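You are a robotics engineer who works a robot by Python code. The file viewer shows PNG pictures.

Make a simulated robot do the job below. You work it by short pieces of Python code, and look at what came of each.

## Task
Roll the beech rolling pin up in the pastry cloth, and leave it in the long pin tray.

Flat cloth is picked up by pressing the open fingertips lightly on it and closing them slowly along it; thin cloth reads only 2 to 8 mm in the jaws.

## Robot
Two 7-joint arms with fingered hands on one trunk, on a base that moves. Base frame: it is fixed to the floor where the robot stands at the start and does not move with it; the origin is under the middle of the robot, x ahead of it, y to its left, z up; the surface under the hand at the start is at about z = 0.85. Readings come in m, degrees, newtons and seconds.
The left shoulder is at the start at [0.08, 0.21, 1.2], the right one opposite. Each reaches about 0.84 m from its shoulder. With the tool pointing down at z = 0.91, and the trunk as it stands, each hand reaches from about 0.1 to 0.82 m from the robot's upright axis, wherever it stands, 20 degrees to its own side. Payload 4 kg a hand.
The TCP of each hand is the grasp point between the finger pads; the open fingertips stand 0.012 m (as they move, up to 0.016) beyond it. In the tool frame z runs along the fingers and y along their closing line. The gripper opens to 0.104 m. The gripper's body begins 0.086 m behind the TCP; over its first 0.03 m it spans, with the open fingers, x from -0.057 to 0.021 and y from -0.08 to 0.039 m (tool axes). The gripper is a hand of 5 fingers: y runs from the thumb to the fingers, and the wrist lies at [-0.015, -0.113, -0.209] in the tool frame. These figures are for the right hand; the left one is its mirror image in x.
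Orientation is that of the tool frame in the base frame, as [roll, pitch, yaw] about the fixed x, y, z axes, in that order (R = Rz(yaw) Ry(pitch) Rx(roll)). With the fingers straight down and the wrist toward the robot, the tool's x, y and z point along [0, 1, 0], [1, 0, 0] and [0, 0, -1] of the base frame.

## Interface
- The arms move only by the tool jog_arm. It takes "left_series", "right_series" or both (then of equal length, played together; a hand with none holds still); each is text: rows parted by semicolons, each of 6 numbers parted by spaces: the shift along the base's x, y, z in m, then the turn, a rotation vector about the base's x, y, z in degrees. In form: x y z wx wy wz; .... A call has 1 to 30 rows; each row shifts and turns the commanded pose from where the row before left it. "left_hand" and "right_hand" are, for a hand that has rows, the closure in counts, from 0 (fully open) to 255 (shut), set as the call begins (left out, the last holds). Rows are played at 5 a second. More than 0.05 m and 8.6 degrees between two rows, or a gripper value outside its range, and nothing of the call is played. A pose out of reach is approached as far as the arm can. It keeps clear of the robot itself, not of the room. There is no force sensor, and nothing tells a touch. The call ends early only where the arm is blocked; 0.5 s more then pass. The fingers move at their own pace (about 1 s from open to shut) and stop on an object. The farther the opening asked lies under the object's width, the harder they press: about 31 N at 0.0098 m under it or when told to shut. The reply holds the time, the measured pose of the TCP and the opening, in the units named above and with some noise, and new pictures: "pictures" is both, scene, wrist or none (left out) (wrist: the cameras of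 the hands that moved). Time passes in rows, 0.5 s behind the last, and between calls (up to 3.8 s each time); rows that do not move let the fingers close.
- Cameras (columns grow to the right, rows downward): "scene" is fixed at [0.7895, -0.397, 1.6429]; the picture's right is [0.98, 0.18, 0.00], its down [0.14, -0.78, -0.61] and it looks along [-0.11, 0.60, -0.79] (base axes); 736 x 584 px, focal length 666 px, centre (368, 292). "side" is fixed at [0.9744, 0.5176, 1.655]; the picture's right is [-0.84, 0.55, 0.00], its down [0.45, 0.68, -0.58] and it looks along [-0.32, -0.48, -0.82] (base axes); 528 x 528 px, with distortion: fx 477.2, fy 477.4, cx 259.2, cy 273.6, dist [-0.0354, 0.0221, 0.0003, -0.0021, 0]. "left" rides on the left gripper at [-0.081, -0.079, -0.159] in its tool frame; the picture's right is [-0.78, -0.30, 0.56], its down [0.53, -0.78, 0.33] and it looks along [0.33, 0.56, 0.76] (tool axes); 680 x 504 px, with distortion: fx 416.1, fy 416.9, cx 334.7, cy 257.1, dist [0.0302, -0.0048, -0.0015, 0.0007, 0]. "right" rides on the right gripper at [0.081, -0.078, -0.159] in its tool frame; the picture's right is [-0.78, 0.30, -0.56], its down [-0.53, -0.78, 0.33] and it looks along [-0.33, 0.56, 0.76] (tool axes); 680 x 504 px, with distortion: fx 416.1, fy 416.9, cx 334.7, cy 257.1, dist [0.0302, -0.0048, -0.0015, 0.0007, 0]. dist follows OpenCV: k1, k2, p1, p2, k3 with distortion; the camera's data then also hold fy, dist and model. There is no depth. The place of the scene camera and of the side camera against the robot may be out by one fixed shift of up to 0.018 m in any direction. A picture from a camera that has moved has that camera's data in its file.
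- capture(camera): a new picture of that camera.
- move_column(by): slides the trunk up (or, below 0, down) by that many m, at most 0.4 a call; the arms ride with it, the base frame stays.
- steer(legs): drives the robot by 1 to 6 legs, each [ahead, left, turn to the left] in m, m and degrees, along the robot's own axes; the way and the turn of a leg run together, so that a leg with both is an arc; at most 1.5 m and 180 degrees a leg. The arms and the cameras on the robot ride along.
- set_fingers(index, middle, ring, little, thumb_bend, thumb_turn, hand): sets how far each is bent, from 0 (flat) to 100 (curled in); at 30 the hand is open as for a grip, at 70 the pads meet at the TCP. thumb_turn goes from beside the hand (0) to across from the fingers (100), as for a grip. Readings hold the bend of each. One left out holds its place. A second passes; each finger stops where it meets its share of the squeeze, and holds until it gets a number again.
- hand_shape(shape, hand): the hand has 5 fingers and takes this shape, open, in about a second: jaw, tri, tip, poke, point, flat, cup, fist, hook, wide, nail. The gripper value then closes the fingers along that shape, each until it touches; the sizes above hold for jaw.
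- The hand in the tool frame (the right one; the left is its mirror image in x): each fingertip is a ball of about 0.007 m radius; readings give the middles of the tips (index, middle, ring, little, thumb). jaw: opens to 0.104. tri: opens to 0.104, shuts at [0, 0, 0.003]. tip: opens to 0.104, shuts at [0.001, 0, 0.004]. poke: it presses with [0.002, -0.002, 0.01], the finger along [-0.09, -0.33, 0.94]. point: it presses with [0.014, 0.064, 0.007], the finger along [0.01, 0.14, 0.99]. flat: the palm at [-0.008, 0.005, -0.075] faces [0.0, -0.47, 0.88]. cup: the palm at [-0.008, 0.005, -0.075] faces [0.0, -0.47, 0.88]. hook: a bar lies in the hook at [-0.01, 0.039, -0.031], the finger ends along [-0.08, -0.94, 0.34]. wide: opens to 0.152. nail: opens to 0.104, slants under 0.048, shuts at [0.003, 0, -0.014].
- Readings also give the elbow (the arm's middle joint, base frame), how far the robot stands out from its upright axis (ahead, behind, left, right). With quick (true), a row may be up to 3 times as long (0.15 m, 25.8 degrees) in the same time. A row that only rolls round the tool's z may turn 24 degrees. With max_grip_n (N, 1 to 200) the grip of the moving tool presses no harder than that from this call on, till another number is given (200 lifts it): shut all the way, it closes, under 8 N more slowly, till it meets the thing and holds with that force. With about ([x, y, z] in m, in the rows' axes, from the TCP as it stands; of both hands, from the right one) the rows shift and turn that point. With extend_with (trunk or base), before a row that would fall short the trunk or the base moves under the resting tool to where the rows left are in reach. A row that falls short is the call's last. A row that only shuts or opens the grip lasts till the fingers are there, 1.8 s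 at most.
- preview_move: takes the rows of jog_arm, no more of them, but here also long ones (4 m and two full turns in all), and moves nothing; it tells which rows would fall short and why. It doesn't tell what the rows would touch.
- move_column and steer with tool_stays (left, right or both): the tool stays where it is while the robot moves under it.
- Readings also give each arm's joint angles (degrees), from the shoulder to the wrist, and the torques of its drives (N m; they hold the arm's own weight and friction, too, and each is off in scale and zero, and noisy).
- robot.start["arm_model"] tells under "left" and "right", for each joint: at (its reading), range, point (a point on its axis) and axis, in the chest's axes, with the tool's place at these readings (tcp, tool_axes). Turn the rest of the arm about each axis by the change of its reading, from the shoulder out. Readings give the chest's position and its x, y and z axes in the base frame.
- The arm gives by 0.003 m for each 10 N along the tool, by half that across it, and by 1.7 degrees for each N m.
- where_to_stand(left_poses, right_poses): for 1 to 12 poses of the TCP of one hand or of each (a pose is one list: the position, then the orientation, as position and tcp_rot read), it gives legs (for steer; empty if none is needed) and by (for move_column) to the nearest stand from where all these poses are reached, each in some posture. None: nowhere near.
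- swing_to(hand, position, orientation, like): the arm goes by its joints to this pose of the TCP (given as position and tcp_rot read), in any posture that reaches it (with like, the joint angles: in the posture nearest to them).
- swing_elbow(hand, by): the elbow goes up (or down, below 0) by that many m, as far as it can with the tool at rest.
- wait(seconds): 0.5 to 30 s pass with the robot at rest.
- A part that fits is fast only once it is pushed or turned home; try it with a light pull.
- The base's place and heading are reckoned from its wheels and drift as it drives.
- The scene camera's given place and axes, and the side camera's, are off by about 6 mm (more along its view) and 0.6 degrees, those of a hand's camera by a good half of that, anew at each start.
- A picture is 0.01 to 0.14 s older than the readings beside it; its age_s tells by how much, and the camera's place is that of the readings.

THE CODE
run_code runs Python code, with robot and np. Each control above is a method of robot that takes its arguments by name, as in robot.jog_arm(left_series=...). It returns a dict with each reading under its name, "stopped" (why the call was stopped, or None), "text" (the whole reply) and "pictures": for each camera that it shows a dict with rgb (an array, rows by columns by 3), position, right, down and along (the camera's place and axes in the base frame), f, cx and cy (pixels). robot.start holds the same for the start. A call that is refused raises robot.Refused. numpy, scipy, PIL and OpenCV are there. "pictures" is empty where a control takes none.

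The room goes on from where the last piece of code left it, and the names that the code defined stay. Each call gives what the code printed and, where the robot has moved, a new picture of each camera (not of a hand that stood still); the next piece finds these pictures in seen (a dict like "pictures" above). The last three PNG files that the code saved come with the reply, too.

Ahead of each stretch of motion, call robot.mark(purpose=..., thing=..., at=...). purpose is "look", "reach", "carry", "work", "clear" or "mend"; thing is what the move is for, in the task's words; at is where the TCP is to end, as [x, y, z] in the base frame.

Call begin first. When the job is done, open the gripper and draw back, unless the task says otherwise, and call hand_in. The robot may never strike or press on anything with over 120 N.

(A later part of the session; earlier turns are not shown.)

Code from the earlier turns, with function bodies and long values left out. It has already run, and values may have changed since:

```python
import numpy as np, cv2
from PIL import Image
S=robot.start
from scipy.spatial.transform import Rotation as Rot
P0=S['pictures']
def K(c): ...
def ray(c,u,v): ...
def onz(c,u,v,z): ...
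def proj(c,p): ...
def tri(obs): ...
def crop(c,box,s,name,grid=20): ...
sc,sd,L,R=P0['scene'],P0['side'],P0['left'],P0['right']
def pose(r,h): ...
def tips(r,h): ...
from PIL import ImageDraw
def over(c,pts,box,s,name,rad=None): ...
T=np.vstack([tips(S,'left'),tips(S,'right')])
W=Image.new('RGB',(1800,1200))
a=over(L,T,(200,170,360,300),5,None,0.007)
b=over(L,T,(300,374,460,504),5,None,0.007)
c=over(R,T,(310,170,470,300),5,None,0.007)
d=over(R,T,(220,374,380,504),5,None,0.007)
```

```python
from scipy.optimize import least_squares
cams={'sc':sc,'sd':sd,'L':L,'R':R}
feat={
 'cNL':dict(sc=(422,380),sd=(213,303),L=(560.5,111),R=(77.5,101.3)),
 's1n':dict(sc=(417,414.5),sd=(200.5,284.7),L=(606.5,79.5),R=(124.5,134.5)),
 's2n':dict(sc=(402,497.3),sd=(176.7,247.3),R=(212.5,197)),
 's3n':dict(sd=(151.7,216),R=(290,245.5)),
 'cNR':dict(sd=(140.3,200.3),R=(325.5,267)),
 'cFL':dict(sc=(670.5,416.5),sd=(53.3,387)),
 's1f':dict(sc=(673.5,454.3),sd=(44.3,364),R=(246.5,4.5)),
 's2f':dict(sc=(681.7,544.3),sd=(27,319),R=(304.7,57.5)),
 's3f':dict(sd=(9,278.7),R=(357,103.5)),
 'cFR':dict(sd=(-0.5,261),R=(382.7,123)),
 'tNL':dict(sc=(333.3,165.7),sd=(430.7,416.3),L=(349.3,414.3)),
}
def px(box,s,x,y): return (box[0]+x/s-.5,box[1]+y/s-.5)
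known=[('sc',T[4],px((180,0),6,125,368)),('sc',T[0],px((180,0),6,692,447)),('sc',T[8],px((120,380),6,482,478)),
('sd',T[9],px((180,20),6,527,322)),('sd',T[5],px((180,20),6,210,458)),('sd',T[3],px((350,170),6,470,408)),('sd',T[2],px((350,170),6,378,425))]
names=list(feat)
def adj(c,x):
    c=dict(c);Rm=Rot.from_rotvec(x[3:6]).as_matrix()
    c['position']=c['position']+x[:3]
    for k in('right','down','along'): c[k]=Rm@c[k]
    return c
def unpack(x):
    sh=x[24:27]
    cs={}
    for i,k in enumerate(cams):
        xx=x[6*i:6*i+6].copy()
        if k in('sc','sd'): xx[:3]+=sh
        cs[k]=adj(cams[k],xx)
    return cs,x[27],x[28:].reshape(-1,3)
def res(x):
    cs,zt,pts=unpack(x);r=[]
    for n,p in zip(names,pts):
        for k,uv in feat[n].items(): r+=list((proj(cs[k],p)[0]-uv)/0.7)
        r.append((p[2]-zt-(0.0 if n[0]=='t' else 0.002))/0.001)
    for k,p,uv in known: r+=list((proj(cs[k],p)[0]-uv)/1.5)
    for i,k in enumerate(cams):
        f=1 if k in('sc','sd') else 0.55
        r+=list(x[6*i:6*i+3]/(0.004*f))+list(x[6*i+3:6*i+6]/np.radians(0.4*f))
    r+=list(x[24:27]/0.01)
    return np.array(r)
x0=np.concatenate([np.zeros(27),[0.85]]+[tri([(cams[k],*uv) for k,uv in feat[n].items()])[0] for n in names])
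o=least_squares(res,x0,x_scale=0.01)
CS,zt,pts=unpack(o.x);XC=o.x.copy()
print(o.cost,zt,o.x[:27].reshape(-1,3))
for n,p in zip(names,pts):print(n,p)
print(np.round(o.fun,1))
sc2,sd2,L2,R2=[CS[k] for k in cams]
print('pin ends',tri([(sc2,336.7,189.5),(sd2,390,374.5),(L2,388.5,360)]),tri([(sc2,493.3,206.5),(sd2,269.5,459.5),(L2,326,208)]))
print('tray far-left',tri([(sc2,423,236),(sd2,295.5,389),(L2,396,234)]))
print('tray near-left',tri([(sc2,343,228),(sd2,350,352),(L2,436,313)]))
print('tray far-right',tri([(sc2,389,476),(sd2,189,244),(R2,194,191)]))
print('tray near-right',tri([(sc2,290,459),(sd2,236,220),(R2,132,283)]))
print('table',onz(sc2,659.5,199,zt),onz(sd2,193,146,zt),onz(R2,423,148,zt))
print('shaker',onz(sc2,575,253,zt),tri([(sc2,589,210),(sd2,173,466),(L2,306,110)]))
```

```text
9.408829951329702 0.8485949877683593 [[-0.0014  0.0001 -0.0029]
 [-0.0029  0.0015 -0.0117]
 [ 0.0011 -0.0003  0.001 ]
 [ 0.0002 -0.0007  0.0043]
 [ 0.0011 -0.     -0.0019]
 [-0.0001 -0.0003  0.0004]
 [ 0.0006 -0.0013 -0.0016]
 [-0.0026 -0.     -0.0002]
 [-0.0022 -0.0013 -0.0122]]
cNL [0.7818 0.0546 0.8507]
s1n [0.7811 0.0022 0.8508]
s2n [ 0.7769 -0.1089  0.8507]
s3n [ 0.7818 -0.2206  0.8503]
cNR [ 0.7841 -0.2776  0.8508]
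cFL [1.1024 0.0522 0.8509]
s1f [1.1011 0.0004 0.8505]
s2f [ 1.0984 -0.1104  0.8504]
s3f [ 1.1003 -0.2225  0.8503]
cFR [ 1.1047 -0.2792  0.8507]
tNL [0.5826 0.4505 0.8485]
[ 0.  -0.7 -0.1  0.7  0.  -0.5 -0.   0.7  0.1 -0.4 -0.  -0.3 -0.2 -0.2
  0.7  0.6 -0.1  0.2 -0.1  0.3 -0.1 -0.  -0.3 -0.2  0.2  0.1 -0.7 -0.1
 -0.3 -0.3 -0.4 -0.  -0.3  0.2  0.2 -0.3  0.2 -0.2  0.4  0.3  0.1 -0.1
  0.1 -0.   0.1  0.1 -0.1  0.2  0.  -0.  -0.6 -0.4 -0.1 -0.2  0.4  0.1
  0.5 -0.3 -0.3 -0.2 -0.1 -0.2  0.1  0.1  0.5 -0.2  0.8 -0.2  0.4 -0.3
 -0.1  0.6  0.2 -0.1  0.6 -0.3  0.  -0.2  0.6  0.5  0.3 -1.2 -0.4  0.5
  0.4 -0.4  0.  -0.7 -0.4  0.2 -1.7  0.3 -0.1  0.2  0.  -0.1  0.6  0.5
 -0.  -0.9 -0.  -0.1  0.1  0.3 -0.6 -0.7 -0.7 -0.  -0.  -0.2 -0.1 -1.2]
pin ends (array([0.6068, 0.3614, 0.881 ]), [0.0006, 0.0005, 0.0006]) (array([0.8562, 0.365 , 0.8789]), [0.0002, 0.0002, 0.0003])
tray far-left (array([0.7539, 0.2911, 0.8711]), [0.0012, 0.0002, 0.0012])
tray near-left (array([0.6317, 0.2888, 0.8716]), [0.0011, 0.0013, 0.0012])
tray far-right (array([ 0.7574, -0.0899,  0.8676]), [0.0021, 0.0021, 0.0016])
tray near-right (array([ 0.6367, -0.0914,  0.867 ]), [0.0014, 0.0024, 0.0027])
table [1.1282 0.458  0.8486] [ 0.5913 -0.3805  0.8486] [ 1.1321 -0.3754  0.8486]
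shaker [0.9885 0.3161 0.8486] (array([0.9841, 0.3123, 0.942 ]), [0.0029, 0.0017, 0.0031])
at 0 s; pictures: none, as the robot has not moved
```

```python
ZT=0.849
def fixcam(name,c):
    if name=='scene': return {**sc2,'rgb':c['rgb']}
    if name=='side': return {**sd2,'rgb':c['rgb']}
    return c
def topview(c,xr,yr,z,res=0.0005,grid=0.05):
    # up = +x, left = +y
    xs=np.arange(xr[1],xr[0],-res);ys=np.arange(yr[1],yr[0],-res)
    X,Y=np.meshgrid(xs,ys,indexing='ij')
    Pn=np.stack([X.ravel(),Y.ravel(),np.full(X.size,z)],1)-c['position']
    q=np.stack([Pn@c['right'],Pn@c['down'],Pn@c['along']],1)
    a=q[:,0]/q[:,2];b=q[:,1]/q[:,2];r2=a*a+b*b
    k1,k2,p1,p2,k3=np.array(c.get('dist',np.zeros(5)),float)
    f=1+k1*r2+k2*r2*r2
    u=(a*f+2*p1*a*b+p2*(r2+2*a*a))*c['f']+c['cx'];v=(b*f+p1*(r2+2*b*b)+2*p2*a*b)*c.get('fy',c['f'])+c['cy']
    bad=(q[:,2]<=0)|(r2>2.5);u[bad]=-9;v[bad]=-9
    im=cv2.remap(c['rgb'],u.reshape(X.shape).astype('f4'),v.reshape(X.shape).astype('f4'),cv2.INTER_CUBIC)
    im=Image.fromarray(im);d=ImageDraw.Draw(im)
    if grid:
        for x in np.arange(np.ceil(xr[0]/grid)*grid,xr[1],grid):
            i=(xr[1]-x)/res;d.line([(0,i),(im.width,i)],fill=(0,120,255),width=1);d.text((2,i+1),f'{x:.2f}',fill=(0,0,255))
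        for y in np.arange(np.ceil(yr[0]/grid)*grid,yr[1],grid):
            j=(yr[1]-y)/res;d.line([(j,0),(j,im.height)],fill=(0,120,255),width=1);d.text((j+2,2),f'{y:.2f}',fill=(0,0,255))
    return im
def side_by(ims,name):
    W=Image.new('RGB',(sum(i.width for i in ims),max(i.height for i in ims)));x=0
    for i in ims: W.paste(i,(x,0));x+=i.width
    W.save(name)
side_by([topview(c,(0.74,1.15),(-0.32,0.1),0.8505) for c in (sc2,R2)],'a.png')
side_by([topview(c,(0.55,0.9),(-0.15,0.47),0.87,0.0007) for c in (sc2,sd2)],'b.png')
# pin radius
A=np.array([0.6068,0.3614,0.880]);B=np.array([0.8562,0.365,0.880])
def dline(c,u,v,A,B):
    o,r=ray(c,u,v);n=np.cross(r,B-A);n/=np.linalg.norm(n);return (A-o)@n
for c,box,s,pp in [(sc2,(320,160),7,[(300,143),(1100,232),(250,310),(1100,406)]),(sd2,(250,330),7,[(170,775),(850,310),(280,930),(960,450)]),(L2,(290,180),5,[(275,190),(545,790),(250,510),(390,850)])]:
    print([round(dline(c,*px(box,s,*p),A,B),4) for p in pp])
```

```text
[np.float64(0.0193), np.float64(0.018), np.float64(-0.0193), np.float64(-0.0204)]
[np.float64(-0.02), np.float64(-0.0191), np.float64(0.0204), np.float64(0.022)]
[np.float64(-0.0198), np.float64(-0.0203), np.float64(0.0205), np.float64(0.0189)]
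at 0 s; pictures: a.png, b.png
```

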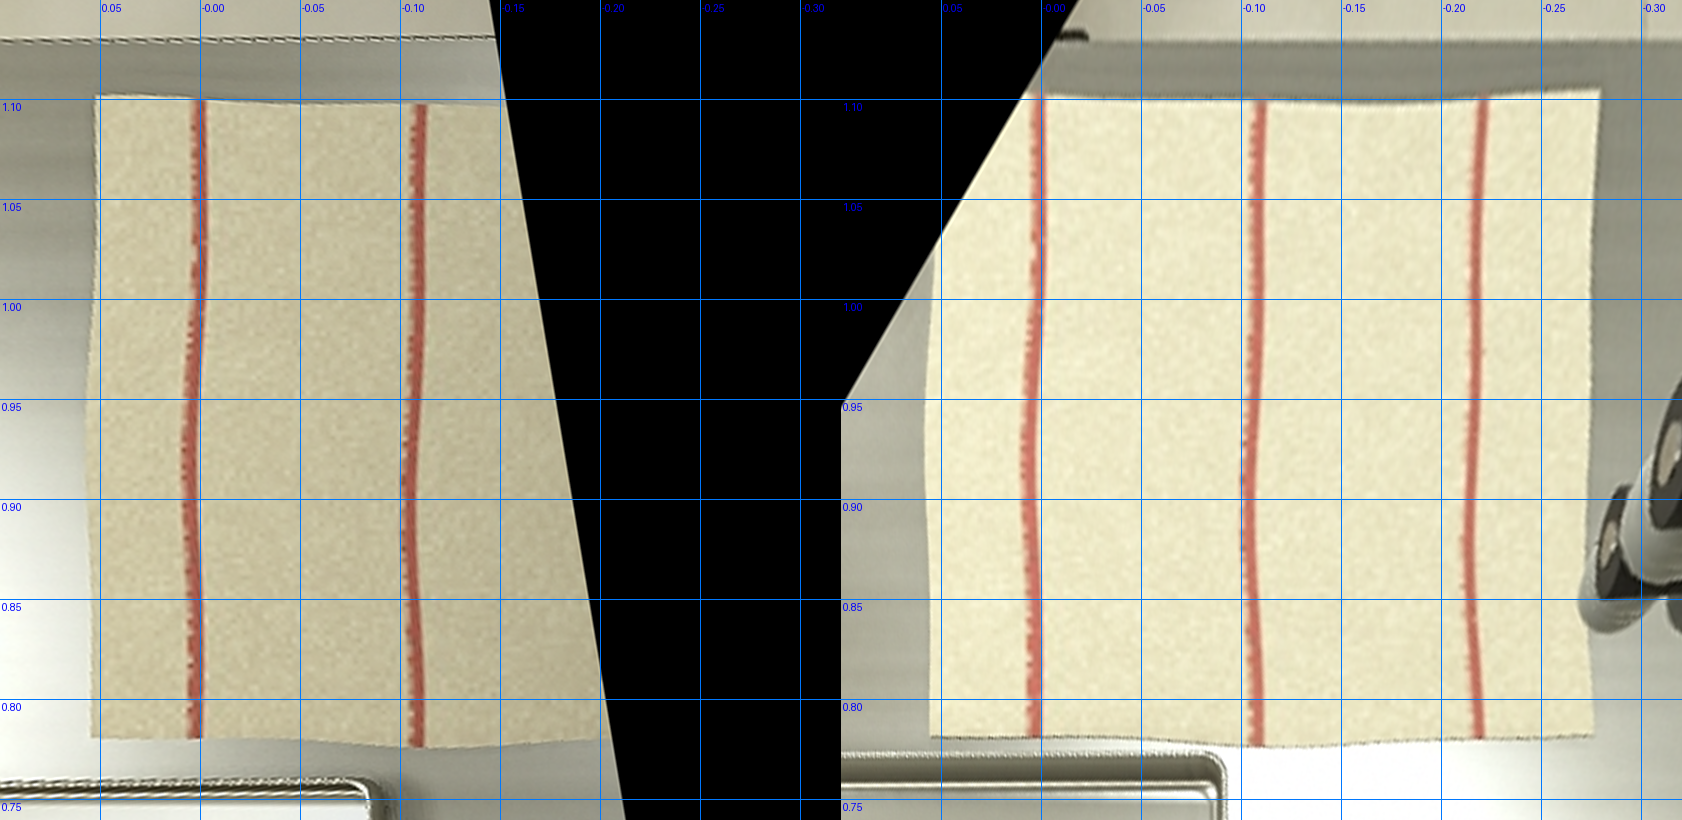

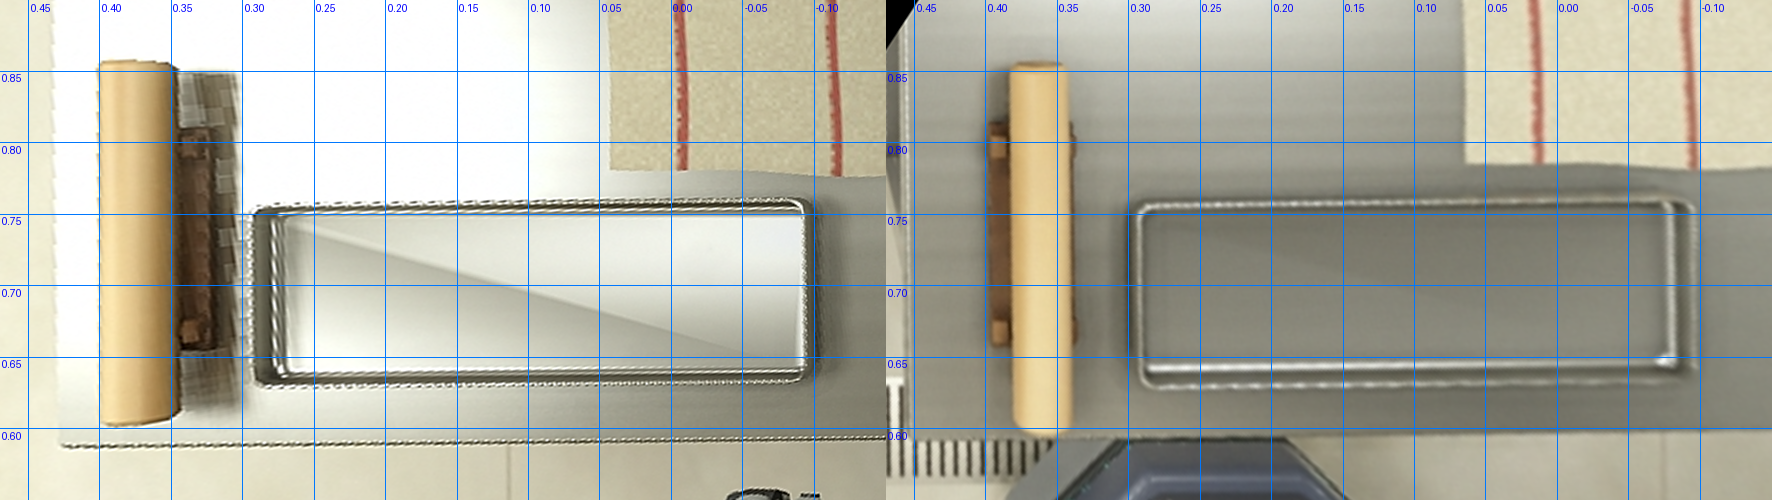

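```python
AM=S['arm_model']
def fk(h,q,chest):
    m=AM[h];Rm=np.eye(3);t=np.zeros(3);pts=[]
    for i in range(7):
        p=np.array(m['point'][i]);pts.append(Rm@p+t)
        Ri=Rot.from_rotvec(np.array(m['axis'][i])*np.radians(q[i]-m['at'][i])).as_matrix()
        t=t+Rm@(p-Ri@p);Rm=Rm@Ri
    return Rm@np.array(m['tcp'])+t+chest,Rm@np.array(m['tool_axes']).T,np.array(pts)+chest
R0=np.array([[0,1,0],[1,0,0],[0,0,-1.]]).T
def ori(yaw=0,tilt=0,roll=0):
    # tilt>0: fingers point forward
    return (Rot.from_euler('z',yaw,degrees=True)*Rot.from_euler('y',-tilt,degrees=True)*Rot.from_euler('x',roll,degrees=True)).as_matrix()@R0
def eul(M): return list(np.round(Rot.from_matrix(M).as_euler('xyz',degrees=True),2))
def ik(h,p,M,chest,q0):
    rg=np.array(AM[h]['range']);q0=np.clip(q0,rg[:,0]+1,rg[:,1]-1)
    def f(q):
        a,b,_=fk(h,q,chest)
        return np.concatenate([(a-p)*1000,Rot.from_matrix(b@M.T).as_rotvec()*300,(q-q0)*0.01])
    o=least_squares(f,q0,bounds=(rg[:,0],rg[:,1]))
    return o.x,np.linalg.norm(o.fun[:6]),fk(h,o.x,chest)[2]
print(ori(0,28)[:,2])
for ch in ([0.30,-0.11,1.2],[0.30,-0.05,1.2],[0.33,-0.11,1.25]):
  ch=np.array(ch);print(ch)
  for h,p,M in [('left',[0.72,0.363,0.88],ori(90)),('left',[0.72,0.363,0.88],ori(-90)),('left',[0.98,-0.12,0.875],ori(0)),('left',[1.09,-0.0,0.862],ori(0)),('right',[1.09,-0.22,0.862],ori(0)),('right',[1.0,-0.10,0.84],ori(0,28)),('right',[0.72,-0.10,0.84],ori(0,28)),('left',[0.8,-0.12,0.875],ori(0)),('left',[0.695,0.09,0.88],ori(0)),('right',[0.695,0.11,0.88],ori(0))]:
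    q,e,pts=ik(h,np.array(p),M,ch,np.array(AM[h]['at']))
    print(h,p,np.round(q),round(e,1),'elbow',pts[3],'wrist',pts[5])
print(robot.where_to_stand(left_poses=[[0.72,0.363,0.88]+eul(ori(90)),[0.98,-0.12,0.875]+eul(ori(0)),[1.09,0,0.862]+eul(ori(0))],right_poses=[[1.09,-0.22,0.862]+eul(ori(0)),[1.0,-0.10,0.86]+eul(ori(0,28)),[0.72,-0.10,0.86]+eul(ori(0,28))])['text'])
```

```text
[ 0.4695  0.     -0.8829]
[ 0.3  -0.11  1.2 ]
left [0.72, 0.363, 0.88] [  58.   32.  -46.   94.  -14. -108.   69.] 0.0 elbow [0.4445 0.2334 0.94  ] wrist [0.705  0.2495 1.0892]
left [0.72, 0.363, 0.88] [  63.   59.  -42.   48.   70. -115. -113.] 0.0 elbow [0.4794 0.328  1.0344] wrist [0.735  0.4766 1.0892]
left [0.98, -0.12, 0.875] [ -6.  63. -51.  43.  20. -64.  43.] 0.0 elbow [0.6383 0.0883 1.0535] wrist [ 0.8665 -0.105   1.0842]
left [1.09, -0.0, 0.862] [ -7.  77. -43.   2.  34. -40.  13.] 17.7 elbow [0.6643 0.0761 1.1175] wrist [0.9556 0.018  1.071 ]
right [1.09, -0.22, 0.862] [ -8.  76. -27.   2.  19. -40.  13.] 17.9 elbow [ 0.6626 -0.2911  1.1137] wrist [ 0.9554 -0.2381  1.071 ]
right [1.0, -0.1, 0.84] [ -5.  45. -47.  51. -27. -44.  68.] 0.0 elbow [ 0.578  -0.3159  0.9775] wrist [ 0.8017 -0.1151  0.9715]
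right [0.72, -0.1, 0.84] [  24.   38. -113.  104.  -30.  -91.   93.] 0.0 elbow [ 0.5433 -0.4149  0.9688] wrist [ 0.5217 -0.1151  0.9715]
left [0.8, -0.12, 0.875] [  9.  42. -64.  92.   8. -89.  57.] 0.0 elbow [0.5669 0.1473 0.9728] wrist [ 0.6865 -0.105   1.0842]
left [0.695, 0.09, 0.88] [ 33.  -2. -31. 127.   0. -88.  -2.] 0.0 elbow [0.3472 0.0924 0.9012] wrist [0.5815 0.105  1.0892]
right [0.695, 0.11, 0.88] [-39.  50. -46.  68.  -2. -97.  76.] 0.0 elbow [ 0.558  -0.1908  0.999 ] wrist [0.5816 0.0949 1.0892]
[ 0.3  -0.05  1.2 ]
left [0.72, 0.363, 0.88] [  53.   30.  -49.   99.  -16. -114.   76.] 0.0 elbow [0.4491 0.2786 0.9341] wrist [0.705  0.2495 1.0892]
left [0.72, 0.363, 0.88] [  63.   52.  -43.   63.   71. -115. -102.] 0.0 elbow [0.4675 0.3685 1.0044] wrist [0.735  0.4766 1.0892]
left [0.98, -0.12, 0.875] [-17.  68. -51.  30.  20. -61.  46.] 0.0 elbow [0.6435 0.0965 1.0779] wrist [ 0.8665 -0.105   1.0842]
left [1.09, -0.0, 0.862] [-13.  77. -45.   2.  32. -40.  21.] 27.2 elbow [0.6611 0.1095 1.1182] wrist [0.9451 0.023  1.0709]
right [1.09, -0.22, 0.862] [ -2.  76. -24.   2.  21. -40.   4.] 13.3 elbow [ 0.664  -0.2585  1.1132] wrist [ 0.9607 -0.2355  1.0711]
right [1.0, -0.1, 0.84] [  2.  38. -41.  58. -25. -39.  56.] 0.0 elbow [ 0.5508 -0.28    0.9563] wrist [ 0.8017 -0.1151  0.9715]
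right [0.72, -0.1, 0.84] [  38.   47. -126.  111.  -28.  -88.   99.] 0.0 elbow [ 0.5459 -0.4129  1.0044] wrist [ 0.5217 -0.1151  0.9715]
left [0.8, -0.12, 0.875] [ -3.  47. -62.  83.   8. -90.  63.] 0.0 elbow [0.5921 0.1648 0.9911] wrist [ 0.6865 -0.105   1.0842]
left [0.695, 0.09, 0.88] [ 26.  -1. -40. 125.  -9. -89.  12.] 0.0 elbow [0.3548 0.1632 0.9005] wrist [0.5815 0.105  1.0892]
right [0.695, 0.11, 0.88] [ -29.   43.  -49.   82.   -4. -101.   72.] 0.0 elbow [ 0.5537 -0.1801  0.9713] wrist [0.5816 0.0949 1.0892]
[ 0.33 -0.11  1.25]
left [0.72, 0.363, 0.88] [ 57.  19. -38.  96. -23. -98.  64.] 0.0 elbow [0.4423 0.1771 0.9621] wrist [0.705  0.2495 1.0892]
left [0.72, 0.363, 0.88] [  65.   51.  -39.   51.   62. -114. -118.] 0.0 elbow [0.4886 0.3086 1.0506] wrist [0.735  0.4766 1.0892]
left [0.98, -0.12, 0.875] [ -4.  55. -53.  49.  15. -63.  47.] 0.0 elbow [0.6469 0.0999 1.0701] wrist [ 0.8665 -0.105   1.0842]
left [1.09, -0.0, 0.862] [ -8.  72. -43.   2.  33. -37.  15.] 3.9 elbow [0.6861 0.0754 1.1432] wrist [0.9719 0.0157 1.0715]
right [1.09, -0.22, 0.862] [ -8.  72. -28.   2.  19. -37.  14.] 4.2 elbow [ 0.6842 -0.2907  1.1396] wrist [ 0.9718 -0.2358  1.0715]
right [1.0, -0.1, 0.84] [ -4.  39. -52.  50. -34. -42.  78.] 0.0 elbow [ 0.5879 -0.3227  1.0107] wrist [ 0.8017 -0.1151  0.9715]
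right [0.72, -0.1, 0.84] [  21.   38. -122.   98.  -31.  -93.  106.] 0.0 elbow [ 0.5814 -0.4054  1.0212] wrist [ 0.5217 -0.115   0.9715]
left [0.8, -0.12, 0.875] [ 13.  33. -69.  93.   0. -85.  59.] 0.0 elbow [0.5586 0.1527 0.9967] wrist [ 0.6865 -0.105   1.0842]
left [0.695, 0.09, 0.88] [ 25. -17. -19. 126.  -0. -73.  -8.] 0.0 elbow [0.3097 0.0619 0.9681] wrist [0.5815 0.105  1.0892]
right [0.695, 0.11, 0.88] [-41.  45. -49.  67.  -4. -94.  81.] 0.0 elbow [ 0.5689 -0.1992  1.0285] wrist [0.5816 0.0949 1.0892]
legs: [[0.45, -0.075, 0.0]]
by: 0.0
at 0 s; pictures: scene, side
```

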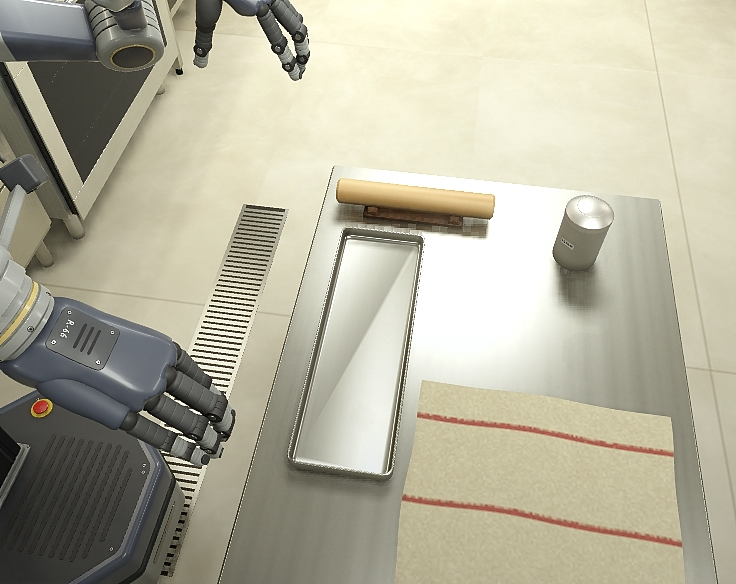

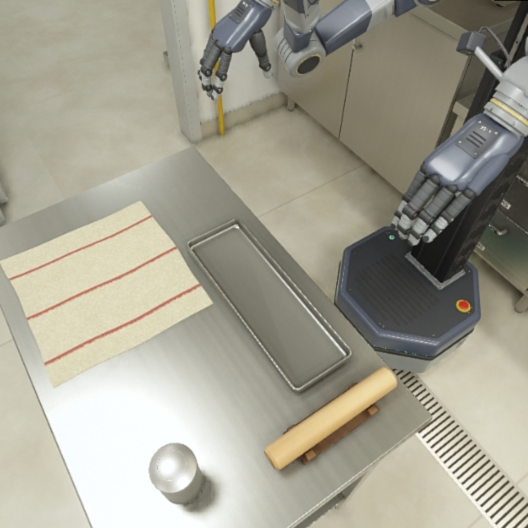

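```python
ch=np.array([0.373,-0.11,1.2])
for h,p,M in [('left',[0.735,0.363,0.882],ori(90)),('left',[0.735,0.363,0.95],ori(90)),('left',[0.728,0.363,0.882],ori(-90)),('left',[0.98,-0.12,0.875],ori(0)),('left',[1.085,0.035,0.862],ori(0)),('right',[1.085,-0.26,0.862],ori(0)),('right',[0.72,-0.10,0.87],ori(0,28)),('left',[0.695,0.09,0.88],ori(0)),('right',[0.695,0.11,0.88],ori(0))]:
    q,e,pts=ik(h,np.array(p),M,ch,np.array(AM[h]['at']))
    print(h,p,np.round(q),round(e,1),'elbow',pts[3],'wrist',pts[5])
# where legs stand
print('leg feet',onz(R2,153,425,0),onz(L2,520,411,0))
```

```text
left [0.735, 0.363, 0.882] [  60.   21.  -37.  106.  -22. -106.   58.] 0.0 elbow [0.4854 0.1853 0.9145] wrist [0.72   0.2495 1.0912]
left [0.735, 0.363, 0.95] [  37.   28.  -10.  110.  -31. -115.   44.] 0.0 elbow [0.5449 0.1766 0.9259] wrist [0.72   0.2495 1.1592]
left [0.728, 0.363, 0.882] [  79.   57.  -57.   63.   81. -115. -109.] 0.0 elbow [0.4804 0.3442 1.0284] wrist [0.743  0.4766 1.0912]
left [0.98, -0.12, 0.875] [  2.  53. -55.  67.  14. -76.  49.] 0.0 elbow [0.6831 0.1223 1.0128] wrist [ 0.8665 -0.105   1.0842]
left [1.085, 0.035, 0.862] [ 11.  60. -47.  44.  25. -59.  23.] 0.0 elbow [0.6945 0.1623 1.0383] wrist [0.9715 0.05   1.0712]
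right [1.085, -0.26, 0.862] [  6.  56. -30.  45.  15. -61.  17.] 0.0 elbow [ 0.687  -0.3574  1.0201] wrist [ 0.9716 -0.275   1.0712]
right [0.72, -0.1, 0.87] [  16.   40. -118.  114.  -29. -109.   98.] 0.0 elbow [ 0.6376 -0.3913  0.9769] wrist [ 0.5217 -0.1151  1.0015]
left [0.695, 0.09, 0.88] [  90.   60. -125.  139.   13.  -74.   61.] 0.0 elbow [0.4324 0.3643 1.0589] wrist [0.5815 0.105  1.0892]
right [0.695, 0.11, 0.88] [ -44.   47.  -49.   76.   -3. -106.   82.] 0.0 elbow [ 0.6109 -0.1857  0.9856] wrist [0.5816 0.0949 1.0892]
leg feet [ 0.6191 -0.3357  0.    ] [0.6138 0.406  0.    ]
at 0 s; pictures: none, as the robot has not moved
```

```python
robot.mark(purpose='reach',thing='beech rolling pin',at=[0.73,0.363,0.882])
r=robot.steer(legs=[[0.365,-0.108,0]])
print(r['text'])
```

```text
time: 3.2
left_position: [0.8914, 0.1557, 1.161]
left_tcp_rot: [-179.8, 0.0, 89.9]
left_finger_gap: 0.1038
left_shape: jaw
left_bend: [30.0, 30.0, 30.0, 30.0, 30.0, 97.0]
left_fingertips: [[-0.006, 0.0581, 0.0031], [0.0116, 0.0591, 0.0044], [0.0286, 0.06, 0.0005], [0.0417, 0.0574, -0.0193], [0.0009, -0.0589, 0.0019]]
left_joint angles: [36.6, 76.8, -30.7, 93.6, 46.0, -115.5, 21.3]
left_joint torques: [0.92, 15.14, 4.77, 1.4, -0.13, 0.71, 0.02]
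left_elbow: [0.6669, 0.2821, 1.1169]
right_position: [0.9282, -0.2822, 1.1305]
right_tcp_rot: [-179.7, -0.1, 89.9]
right_finger_gap: 0.1034
right_shape: jaw
right_bend: [30.0, 30.0, 30.0, 30.0, 30.0, 97.0]
right_fingertips: [[0.0064, 0.0584, 0.0032], [-0.0118, 0.0591, 0.0043], [-0.0276, 0.0597, -0.0006], [-0.043, 0.0567, -0.0179], [-0.0004, -0.059, 0.0025]]
right_joint angles: [14.3, 69.4, -23.8, 89.6, 23.2, -115.6, 20.0]
right_joint torques: [-0.12, 10.23, 1.79, 2.35, -0.3, 0.74, 0.0]
right_elbow: [0.7057, -0.396, 1.0756]
trunk travel left (down, up): [-0.575, 0.265]
robot x, y, heading: [0.3611, -0.112, -0.1]
stands out: [0.645, 0.27, 0.463, 0.35]
chest position: [0.3653, -0.108, 1.1999]
chest axes: [[1.0, -0.0019, -0.0038], [0.0019, 1.0, -0.0002], [0.0038, 0.0002, 1.0]]
at 3 s; pictures: scene, right, left, side
```

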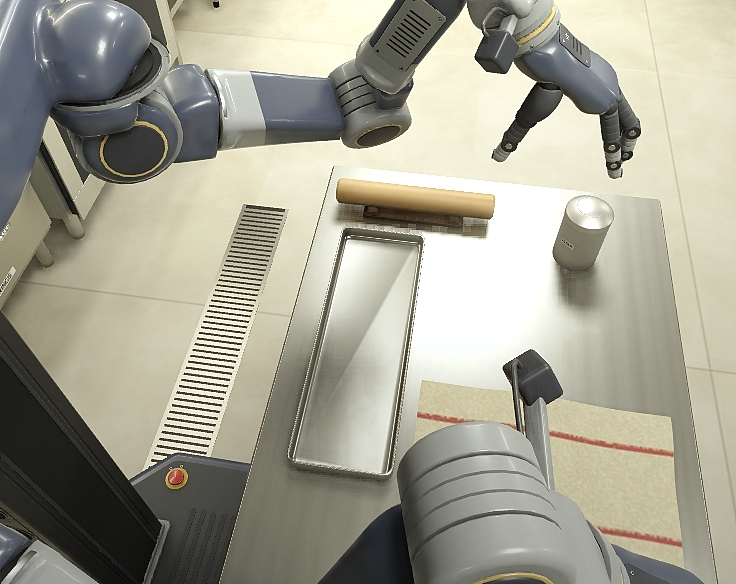

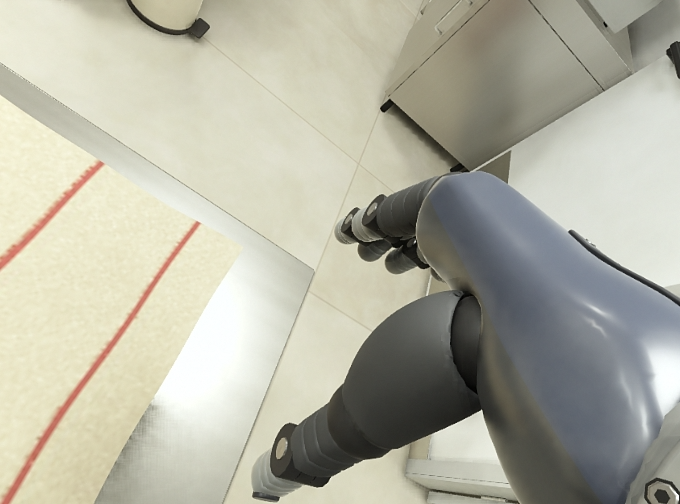

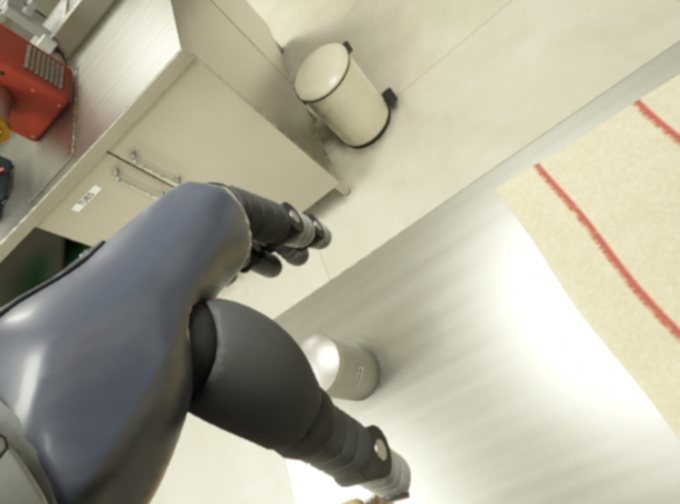

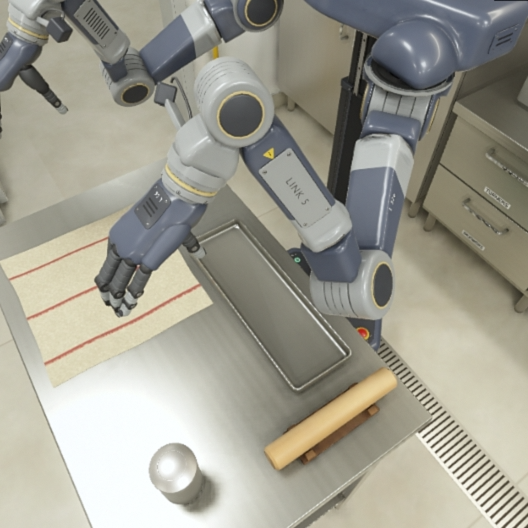

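```python
def fixhand(name,c,r):
    # apply the mount correction found at the start (expressed in the tool frame)
    i={'left':2,'right':3}[name]
    _,M0=pose(S,name);_,M=pose(r,name)
    x=XC[6*i:6*i+6];Q=M@M0.T
    return adj(c,np.concatenate([Q@x[:3],Q@x[3:]]))
last=r
Lc=fixhand('left',seen['left'],r);Rc=fixhand('right',seen['right'],r)
print('L cFL',onz(Lc,496.5,189.5,0.8505),'s1f',onz(Lc,536.5,165,0.8505),'s2f',onz(Lc,636.5,101.5,0.8505))
print('R cFR',onz(Rc,243,246.5,0.8505),'s3f',onz(Rc,198.5,222,0.8505),'s2f',onz(Rc,102,162,0.8505))
from scipy.spatial.transform import Slerp
def rows_between(p0,M0,wps,step=0.04,ang=8.0):
    """wps: list of (p,M[,n]); straight pieces"""
    rows=[];p=np.array(p0,float);M=M0
    for w in wps:
        q=np.array(w[0],float);N=w[1] if w[1] is not None else M
        rv=Rot.from_matrix(N@M.T).as_rotvec(degrees=True)
        n=max(1,int(np.ceil(np.linalg.norm(q-p)/step-1e-6)),int(np.ceil(np.linalg.norm(rv)/ang-1e-6)))
        if len(w)>2: n=max(n,w[2])
        rows+=[np.concatenate([(q-p)/n,rv/n])]*n
        p,M=q,N
    return np.array(rows)
def rows_poses(p0,M0,poses):
    rows=[];p=np.array(p0,float);M=M0
    for q,N in poses:
        rows.append(np.concatenate([np.array(q)-p,Rot.from_matrix(N@M.T).as_rotvec(degrees=True)]));p=np.array(q,float);M=N
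    return np.array(rows)
def txt(rows): return '; '.join(' '.join(f'{v:.5f}' for v in r) for r in rows)
p,M=pose(r,'left')
for yaw in(90,-90):
    rw=rows_between(p,M,[([0.735,0.363,0.96],ori(yaw)),([0.735,0.363,0.882],None)])
    print(yaw,len(rw),robot.preview_move(left_series=txt(rw))['text'])
```

```text
L cFL [1.0988 0.0493 0.8505] s1f [ 1.0971 -0.0006  0.8505] s2f [ 1.0956 -0.111   0.8505]
R cFR [ 1.104  -0.278   0.8505] s3f [ 1.0997 -0.2207  0.8505] s2f [ 1.0984 -0.1091  0.8505]
90 14 every row is in reach
left fingertips at the last pose, as now bent (base frame): [[0.739, 0.421, 0.88], [0.722, 0.422, 0.879], [0.705, 0.423, 0.883], [0.69, 0.42, 0.902], [0.733, 0.304, 0.881]]
-90 14 every row is in reach
left fingertips at the last pose, as now bent (base frame): [[0.727, 0.305, 0.88], [0.744, 0.304, 0.879], [0.761, 0.303, 0.883], [0.776, 0.306, 0.902], [0.733, 0.422, 0.881]]
at 3 s; pictures: scene, side
```

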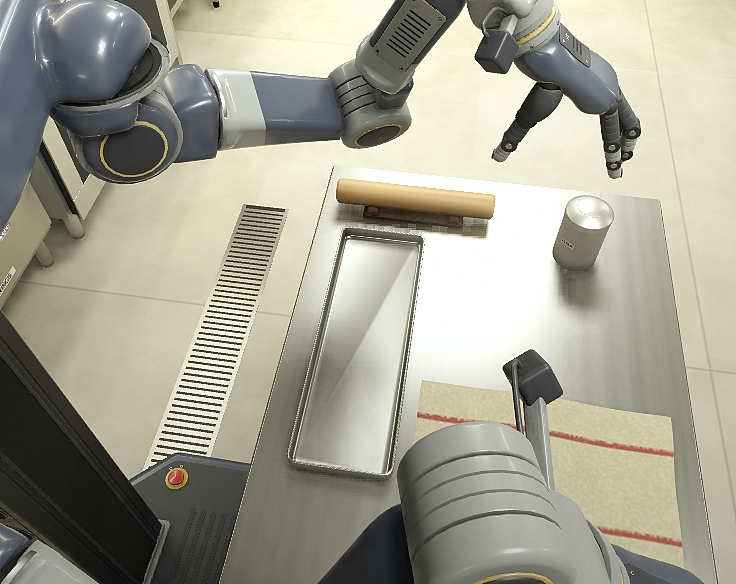

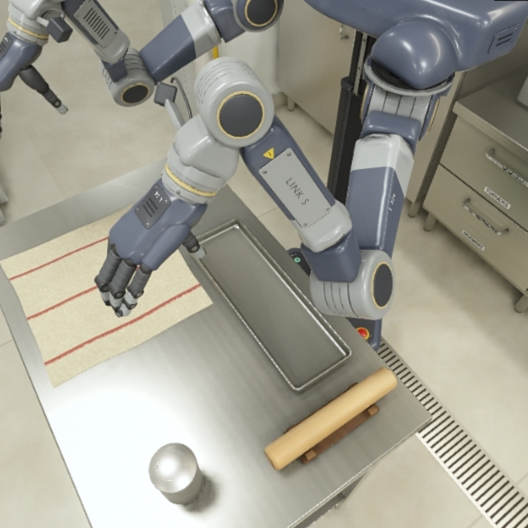

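```python
CMD={h:pose(last,h) for h in('left','right')}
def show(r,hs=('left','right')):
    print('t',r['time'],'stopped',r['stopped'],'chest',r['chest position'])
    for h in hs:
        print(h,r[h+'_position'],r[h+'_tcp_rot'],'gap',r[h+'_finger_gap'],'elbow',r[h+'_elbow'],'\n   q',r[h+'_joint angles'],'tq',r[h+'_joint torques'],'\n   bend',r[h+'_bend'])
def go(left=None,right=None,lh=None,rh=None,preview=False,**kw):
    """left/right: lists of (p,M) poses, one per row"""
    global last
    a={}
    for h,ps,g in(('left',left,lh),('right',right,rh)):
        if ps is not None:
            a[h+'_series']=txt(rows_poses(*CMD[h],ps))
            if g is not None and not preview: a[h+'_hand']=int(g)
    if preview:
        print(robot.preview_move(**a)['text']);return
    r=robot.jog_arm(**a,**kw);last=r
    for h,ps in(('left',left),('right',right)):
        if ps is not None: CMD[h]=(np.array(ps[-1][0],float),ps[-1][1])
    if r['stopped']: print('STOPPED',r['stopped'])
    return r
def line(a,b,n,ease=False):
    (p,M),(q,N)=a,b;p=np.array(p,float);q=np.array(q,float)
    rv=Rot.from_matrix(N@M.T).as_rotvec();out=[]
    for i in range(1,n+1):
        t=i/n
        if ease: t=0.5*t+0.5*(3*t*t-2*t**3)
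        out.append((p+(q-p)*t,Rot.from_rotvec(rv*t).as_matrix()@M))
    return out
def bez(a,ctrl,b,n,ease=True,rot_end=1.0):
    from math import comb
    (p,M),(q,N)=a,b
    C=np.array([p]+list(ctrl)+[q],float);k=len(C)-1
    ts=np.linspace(0,1,400);Pp=sum(comb(k,i)*((1-ts)**(k-i)*ts**i)[:,None]*C[i] for i in range(k+1))
    s=np.concatenate([[0],np.cumsum(np.linalg.norm(np.diff(Pp,axis=0),axis=1))]);s/=s[-1]
    rv=Rot.from_matrix(N@M.T).as_rotvec();out=[]
    for i in range(1,n+1):
        t=i/n;u=0.5*t+0.5*(3*t*t-2*t**3) if ease else t
        out.append((np.array([np.interp(u,s,Pp[:,j]) for j in range(3)]),Rot.from_rotvec(rv*min(1,t/rot_end)).as_matrix()@M))
    return out
robot.mark(purpose='reach',thing='beech rolling pin',at=[0.7275,0.363,0.882])
ps=bez(CMD['left'],[[0.74,0.35,1.06]],([0.7275,0.363,0.935],ori(-89.2)),12)
r=go(left=ps,lh=75);show(r,['left'])
print(r['left_fingertips'])
```

```text
t 6.7 stopped None chest [0.3636, -0.1084, 1.2008]
left [0.727, 0.3634, 0.9377] [179.8, 0.3, 1.1] gap 0.0759 elbow [0.4509, 0.3878, 1.111] 
   q [83.9, 73.7, -76.1, 66.0, 105.6, -106.4, -102.5] tq [0.51, 15.7, 6.06, 1.8, 0.86, -0.26, 0.02] 
   bend [42.0, 41.0, 42.0, 42.0, 41.0, 99.0]
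[[-0.006, 0.0444, 0.0046], [0.011, 0.0437, 0.0039], [0.0274, 0.0442, 0.0005], [0.0424, 0.0456, -0.0144], [-0.0001, -0.0437, 0.0028]]
at 7 s; pictures: scene, left, side
```

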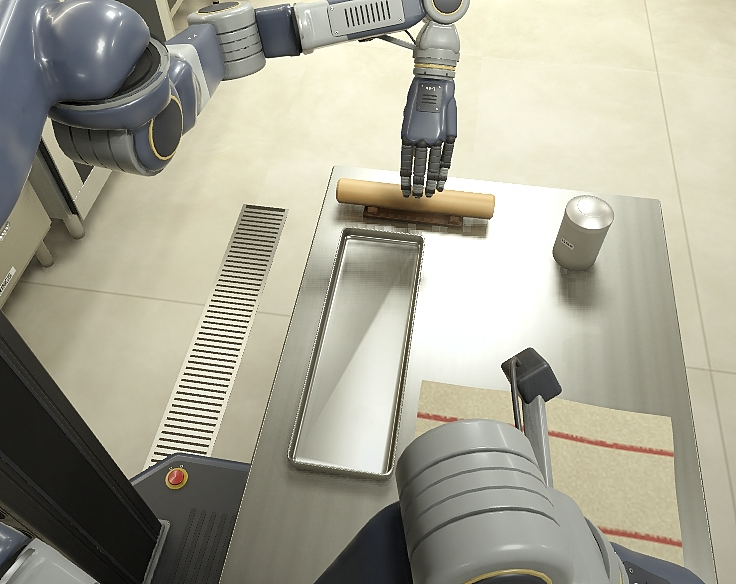

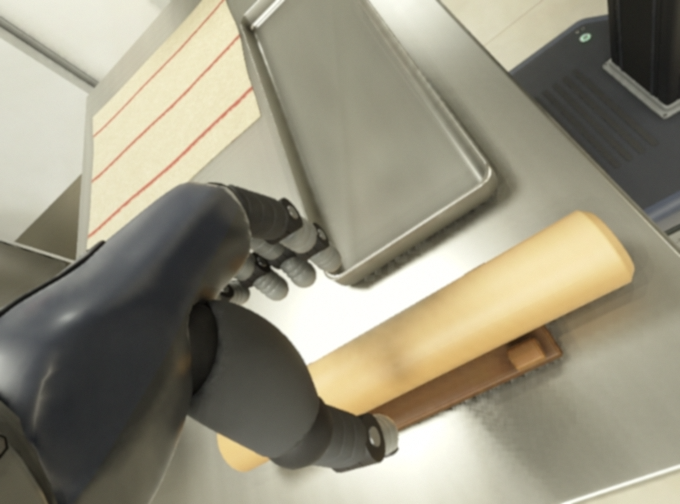

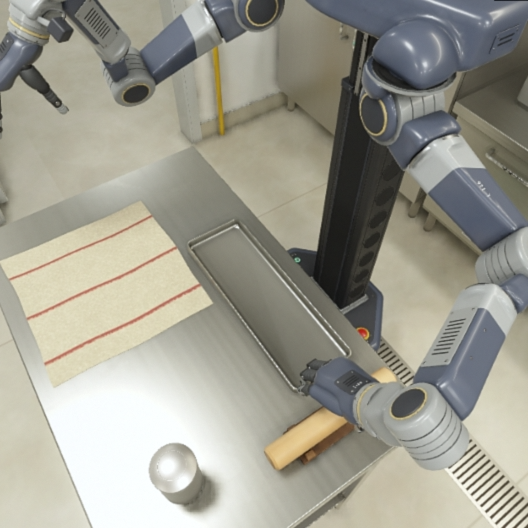

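```python
def cyl_pts(A,B,r,n=24,m=2):
    A=np.array(A);B=np.array(B);d=(B-A)/np.linalg.norm(B-A);u=np.cross(d,[0,0,1]);u/=np.linalg.norm(u);v=np.cross(d,u)
    return np.array([A+(B-A)*t+r*(np.cos(a)*u+np.sin(a)*v) for t in np.linspace(0,1,m) for a in np.linspace(0,2*np.pi,n,endpoint=False)])
Lc=fixhand('left',seen['left'],last)
over(Lc,np.vstack([cyl_pts(A,B,0.02,24,5),tips(last,'left')]),(0,0,680,504),2,'a.png')
for pp in [(330,353),(560,220),(400,398),(600,297)]: print(dline(Lc,*pp,A,B))
```

```text
-0.01739283928342574
-0.01714870583570238
0.022487846153585567
0.021734397089918825
at 7 s; pictures: a.png
```

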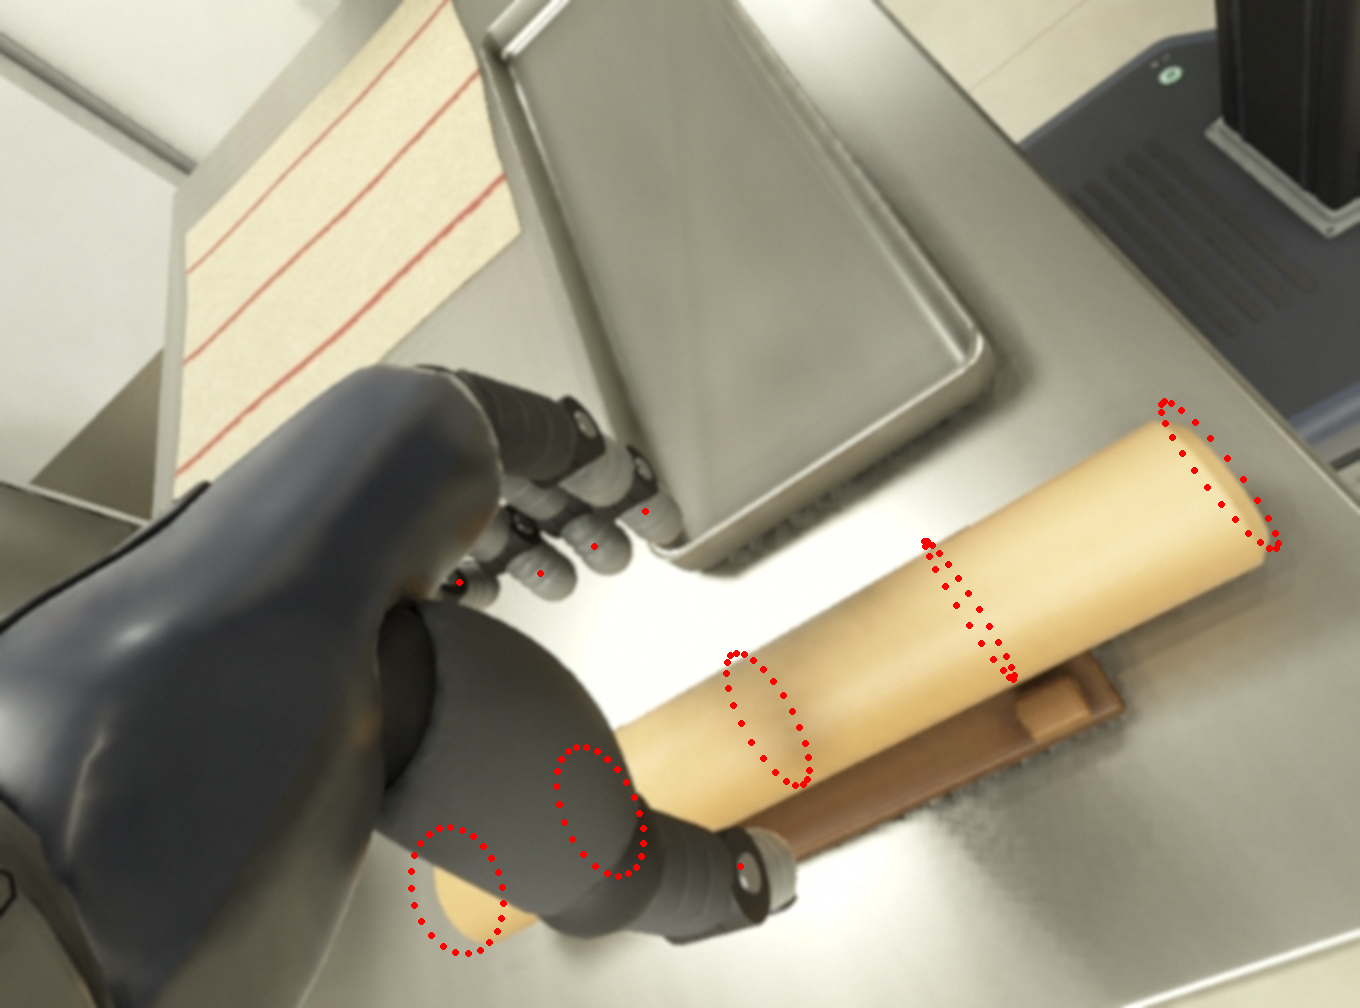

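```python
G=(np.array([0.7265,0.365,0.878]),ori(-89.2))
r=go(left=line(CMD['left'],G,4,True));show(r,['left'])
r=go(left=[G]*2,lh=255);show(r,['left']);print(r['left_fingertips'])
```

```text
t 7.9 stopped None chest [0.3637, -0.1083, 1.201]
left [0.7253, 0.3662, 0.8799] [179.8, 0.3, 1.0] gap 0.0759 elbow [0.4543, 0.3783, 1.0873] 
   q [83.6, 68.7, -79.6, 62.3, 101.3, -102.1, -108.3] tq [0.86, 15.05, 5.73, 2.12, 0.82, -0.26, -0.01] 
   bend [42.0, 41.0, 42.0, 42.0, 41.0, 99.0]
t 10.4 stopped None chest [0.3638, -0.1083, 1.201]
left [0.7252, 0.3662, 0.8798] [179.8, 0.3, 1.0] gap 0.0295 elbow [0.4543, 0.3783, 1.0873] 
   q [83.6, 68.7, -79.6, 62.4, 101.3, -102.2, -108.3] tq [0.6, 15.08, 5.92, 1.8, 0.92, -0.35, 0.0] 
   bend [58.0, 59.0, 60.0, 46.0, 55.0, 100.0]
[[-0.0049, 0.021, 0.0037], [0.0114, 0.0223, 0.004], [0.0286, 0.0196, -0.0002], [0.043, 0.0401, -0.0115], [-0.0021, -0.0269, 0.0033]]
at 10 s; pictures: scene, left, side
```

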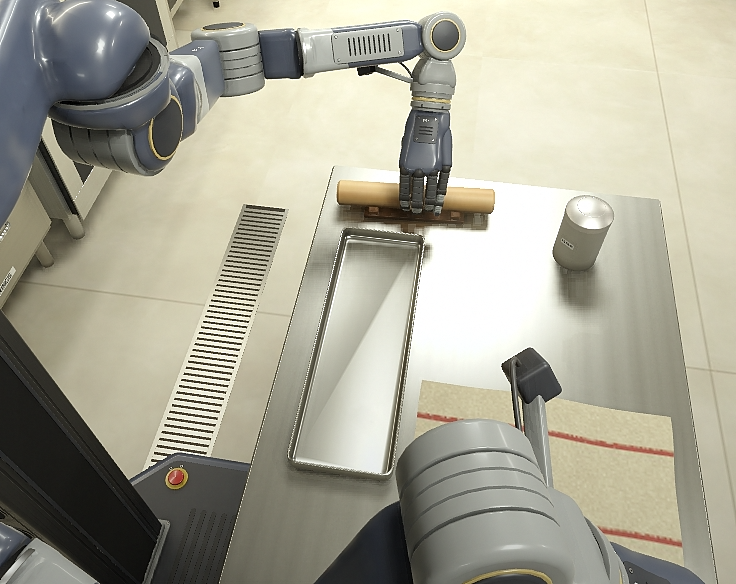

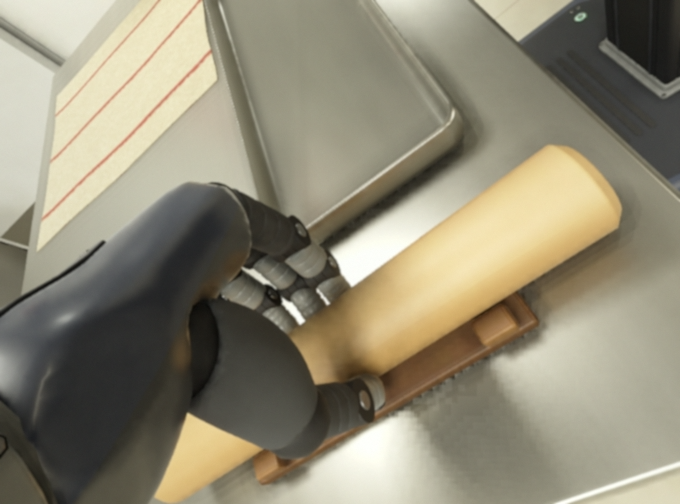

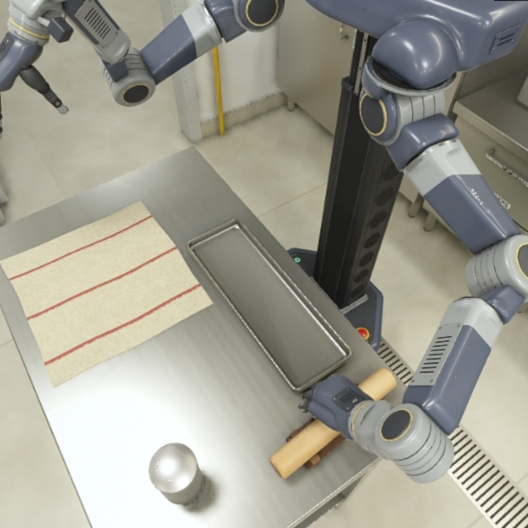

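```python
scn=fixcam('scene',seen['scene']);sdn=fixcam('side',seen['side']);Lc=fixhand('left',seen['left'],last)
crop(scn,(320,150,520,260),7,'a.png')
crop(sdn,(250,330,440,490),7,'b.png')
crop(Lc,(140,120,660,504),3,'c.png')
```

```text
at 10 s; pictures: a.png, b.png, c.png
```

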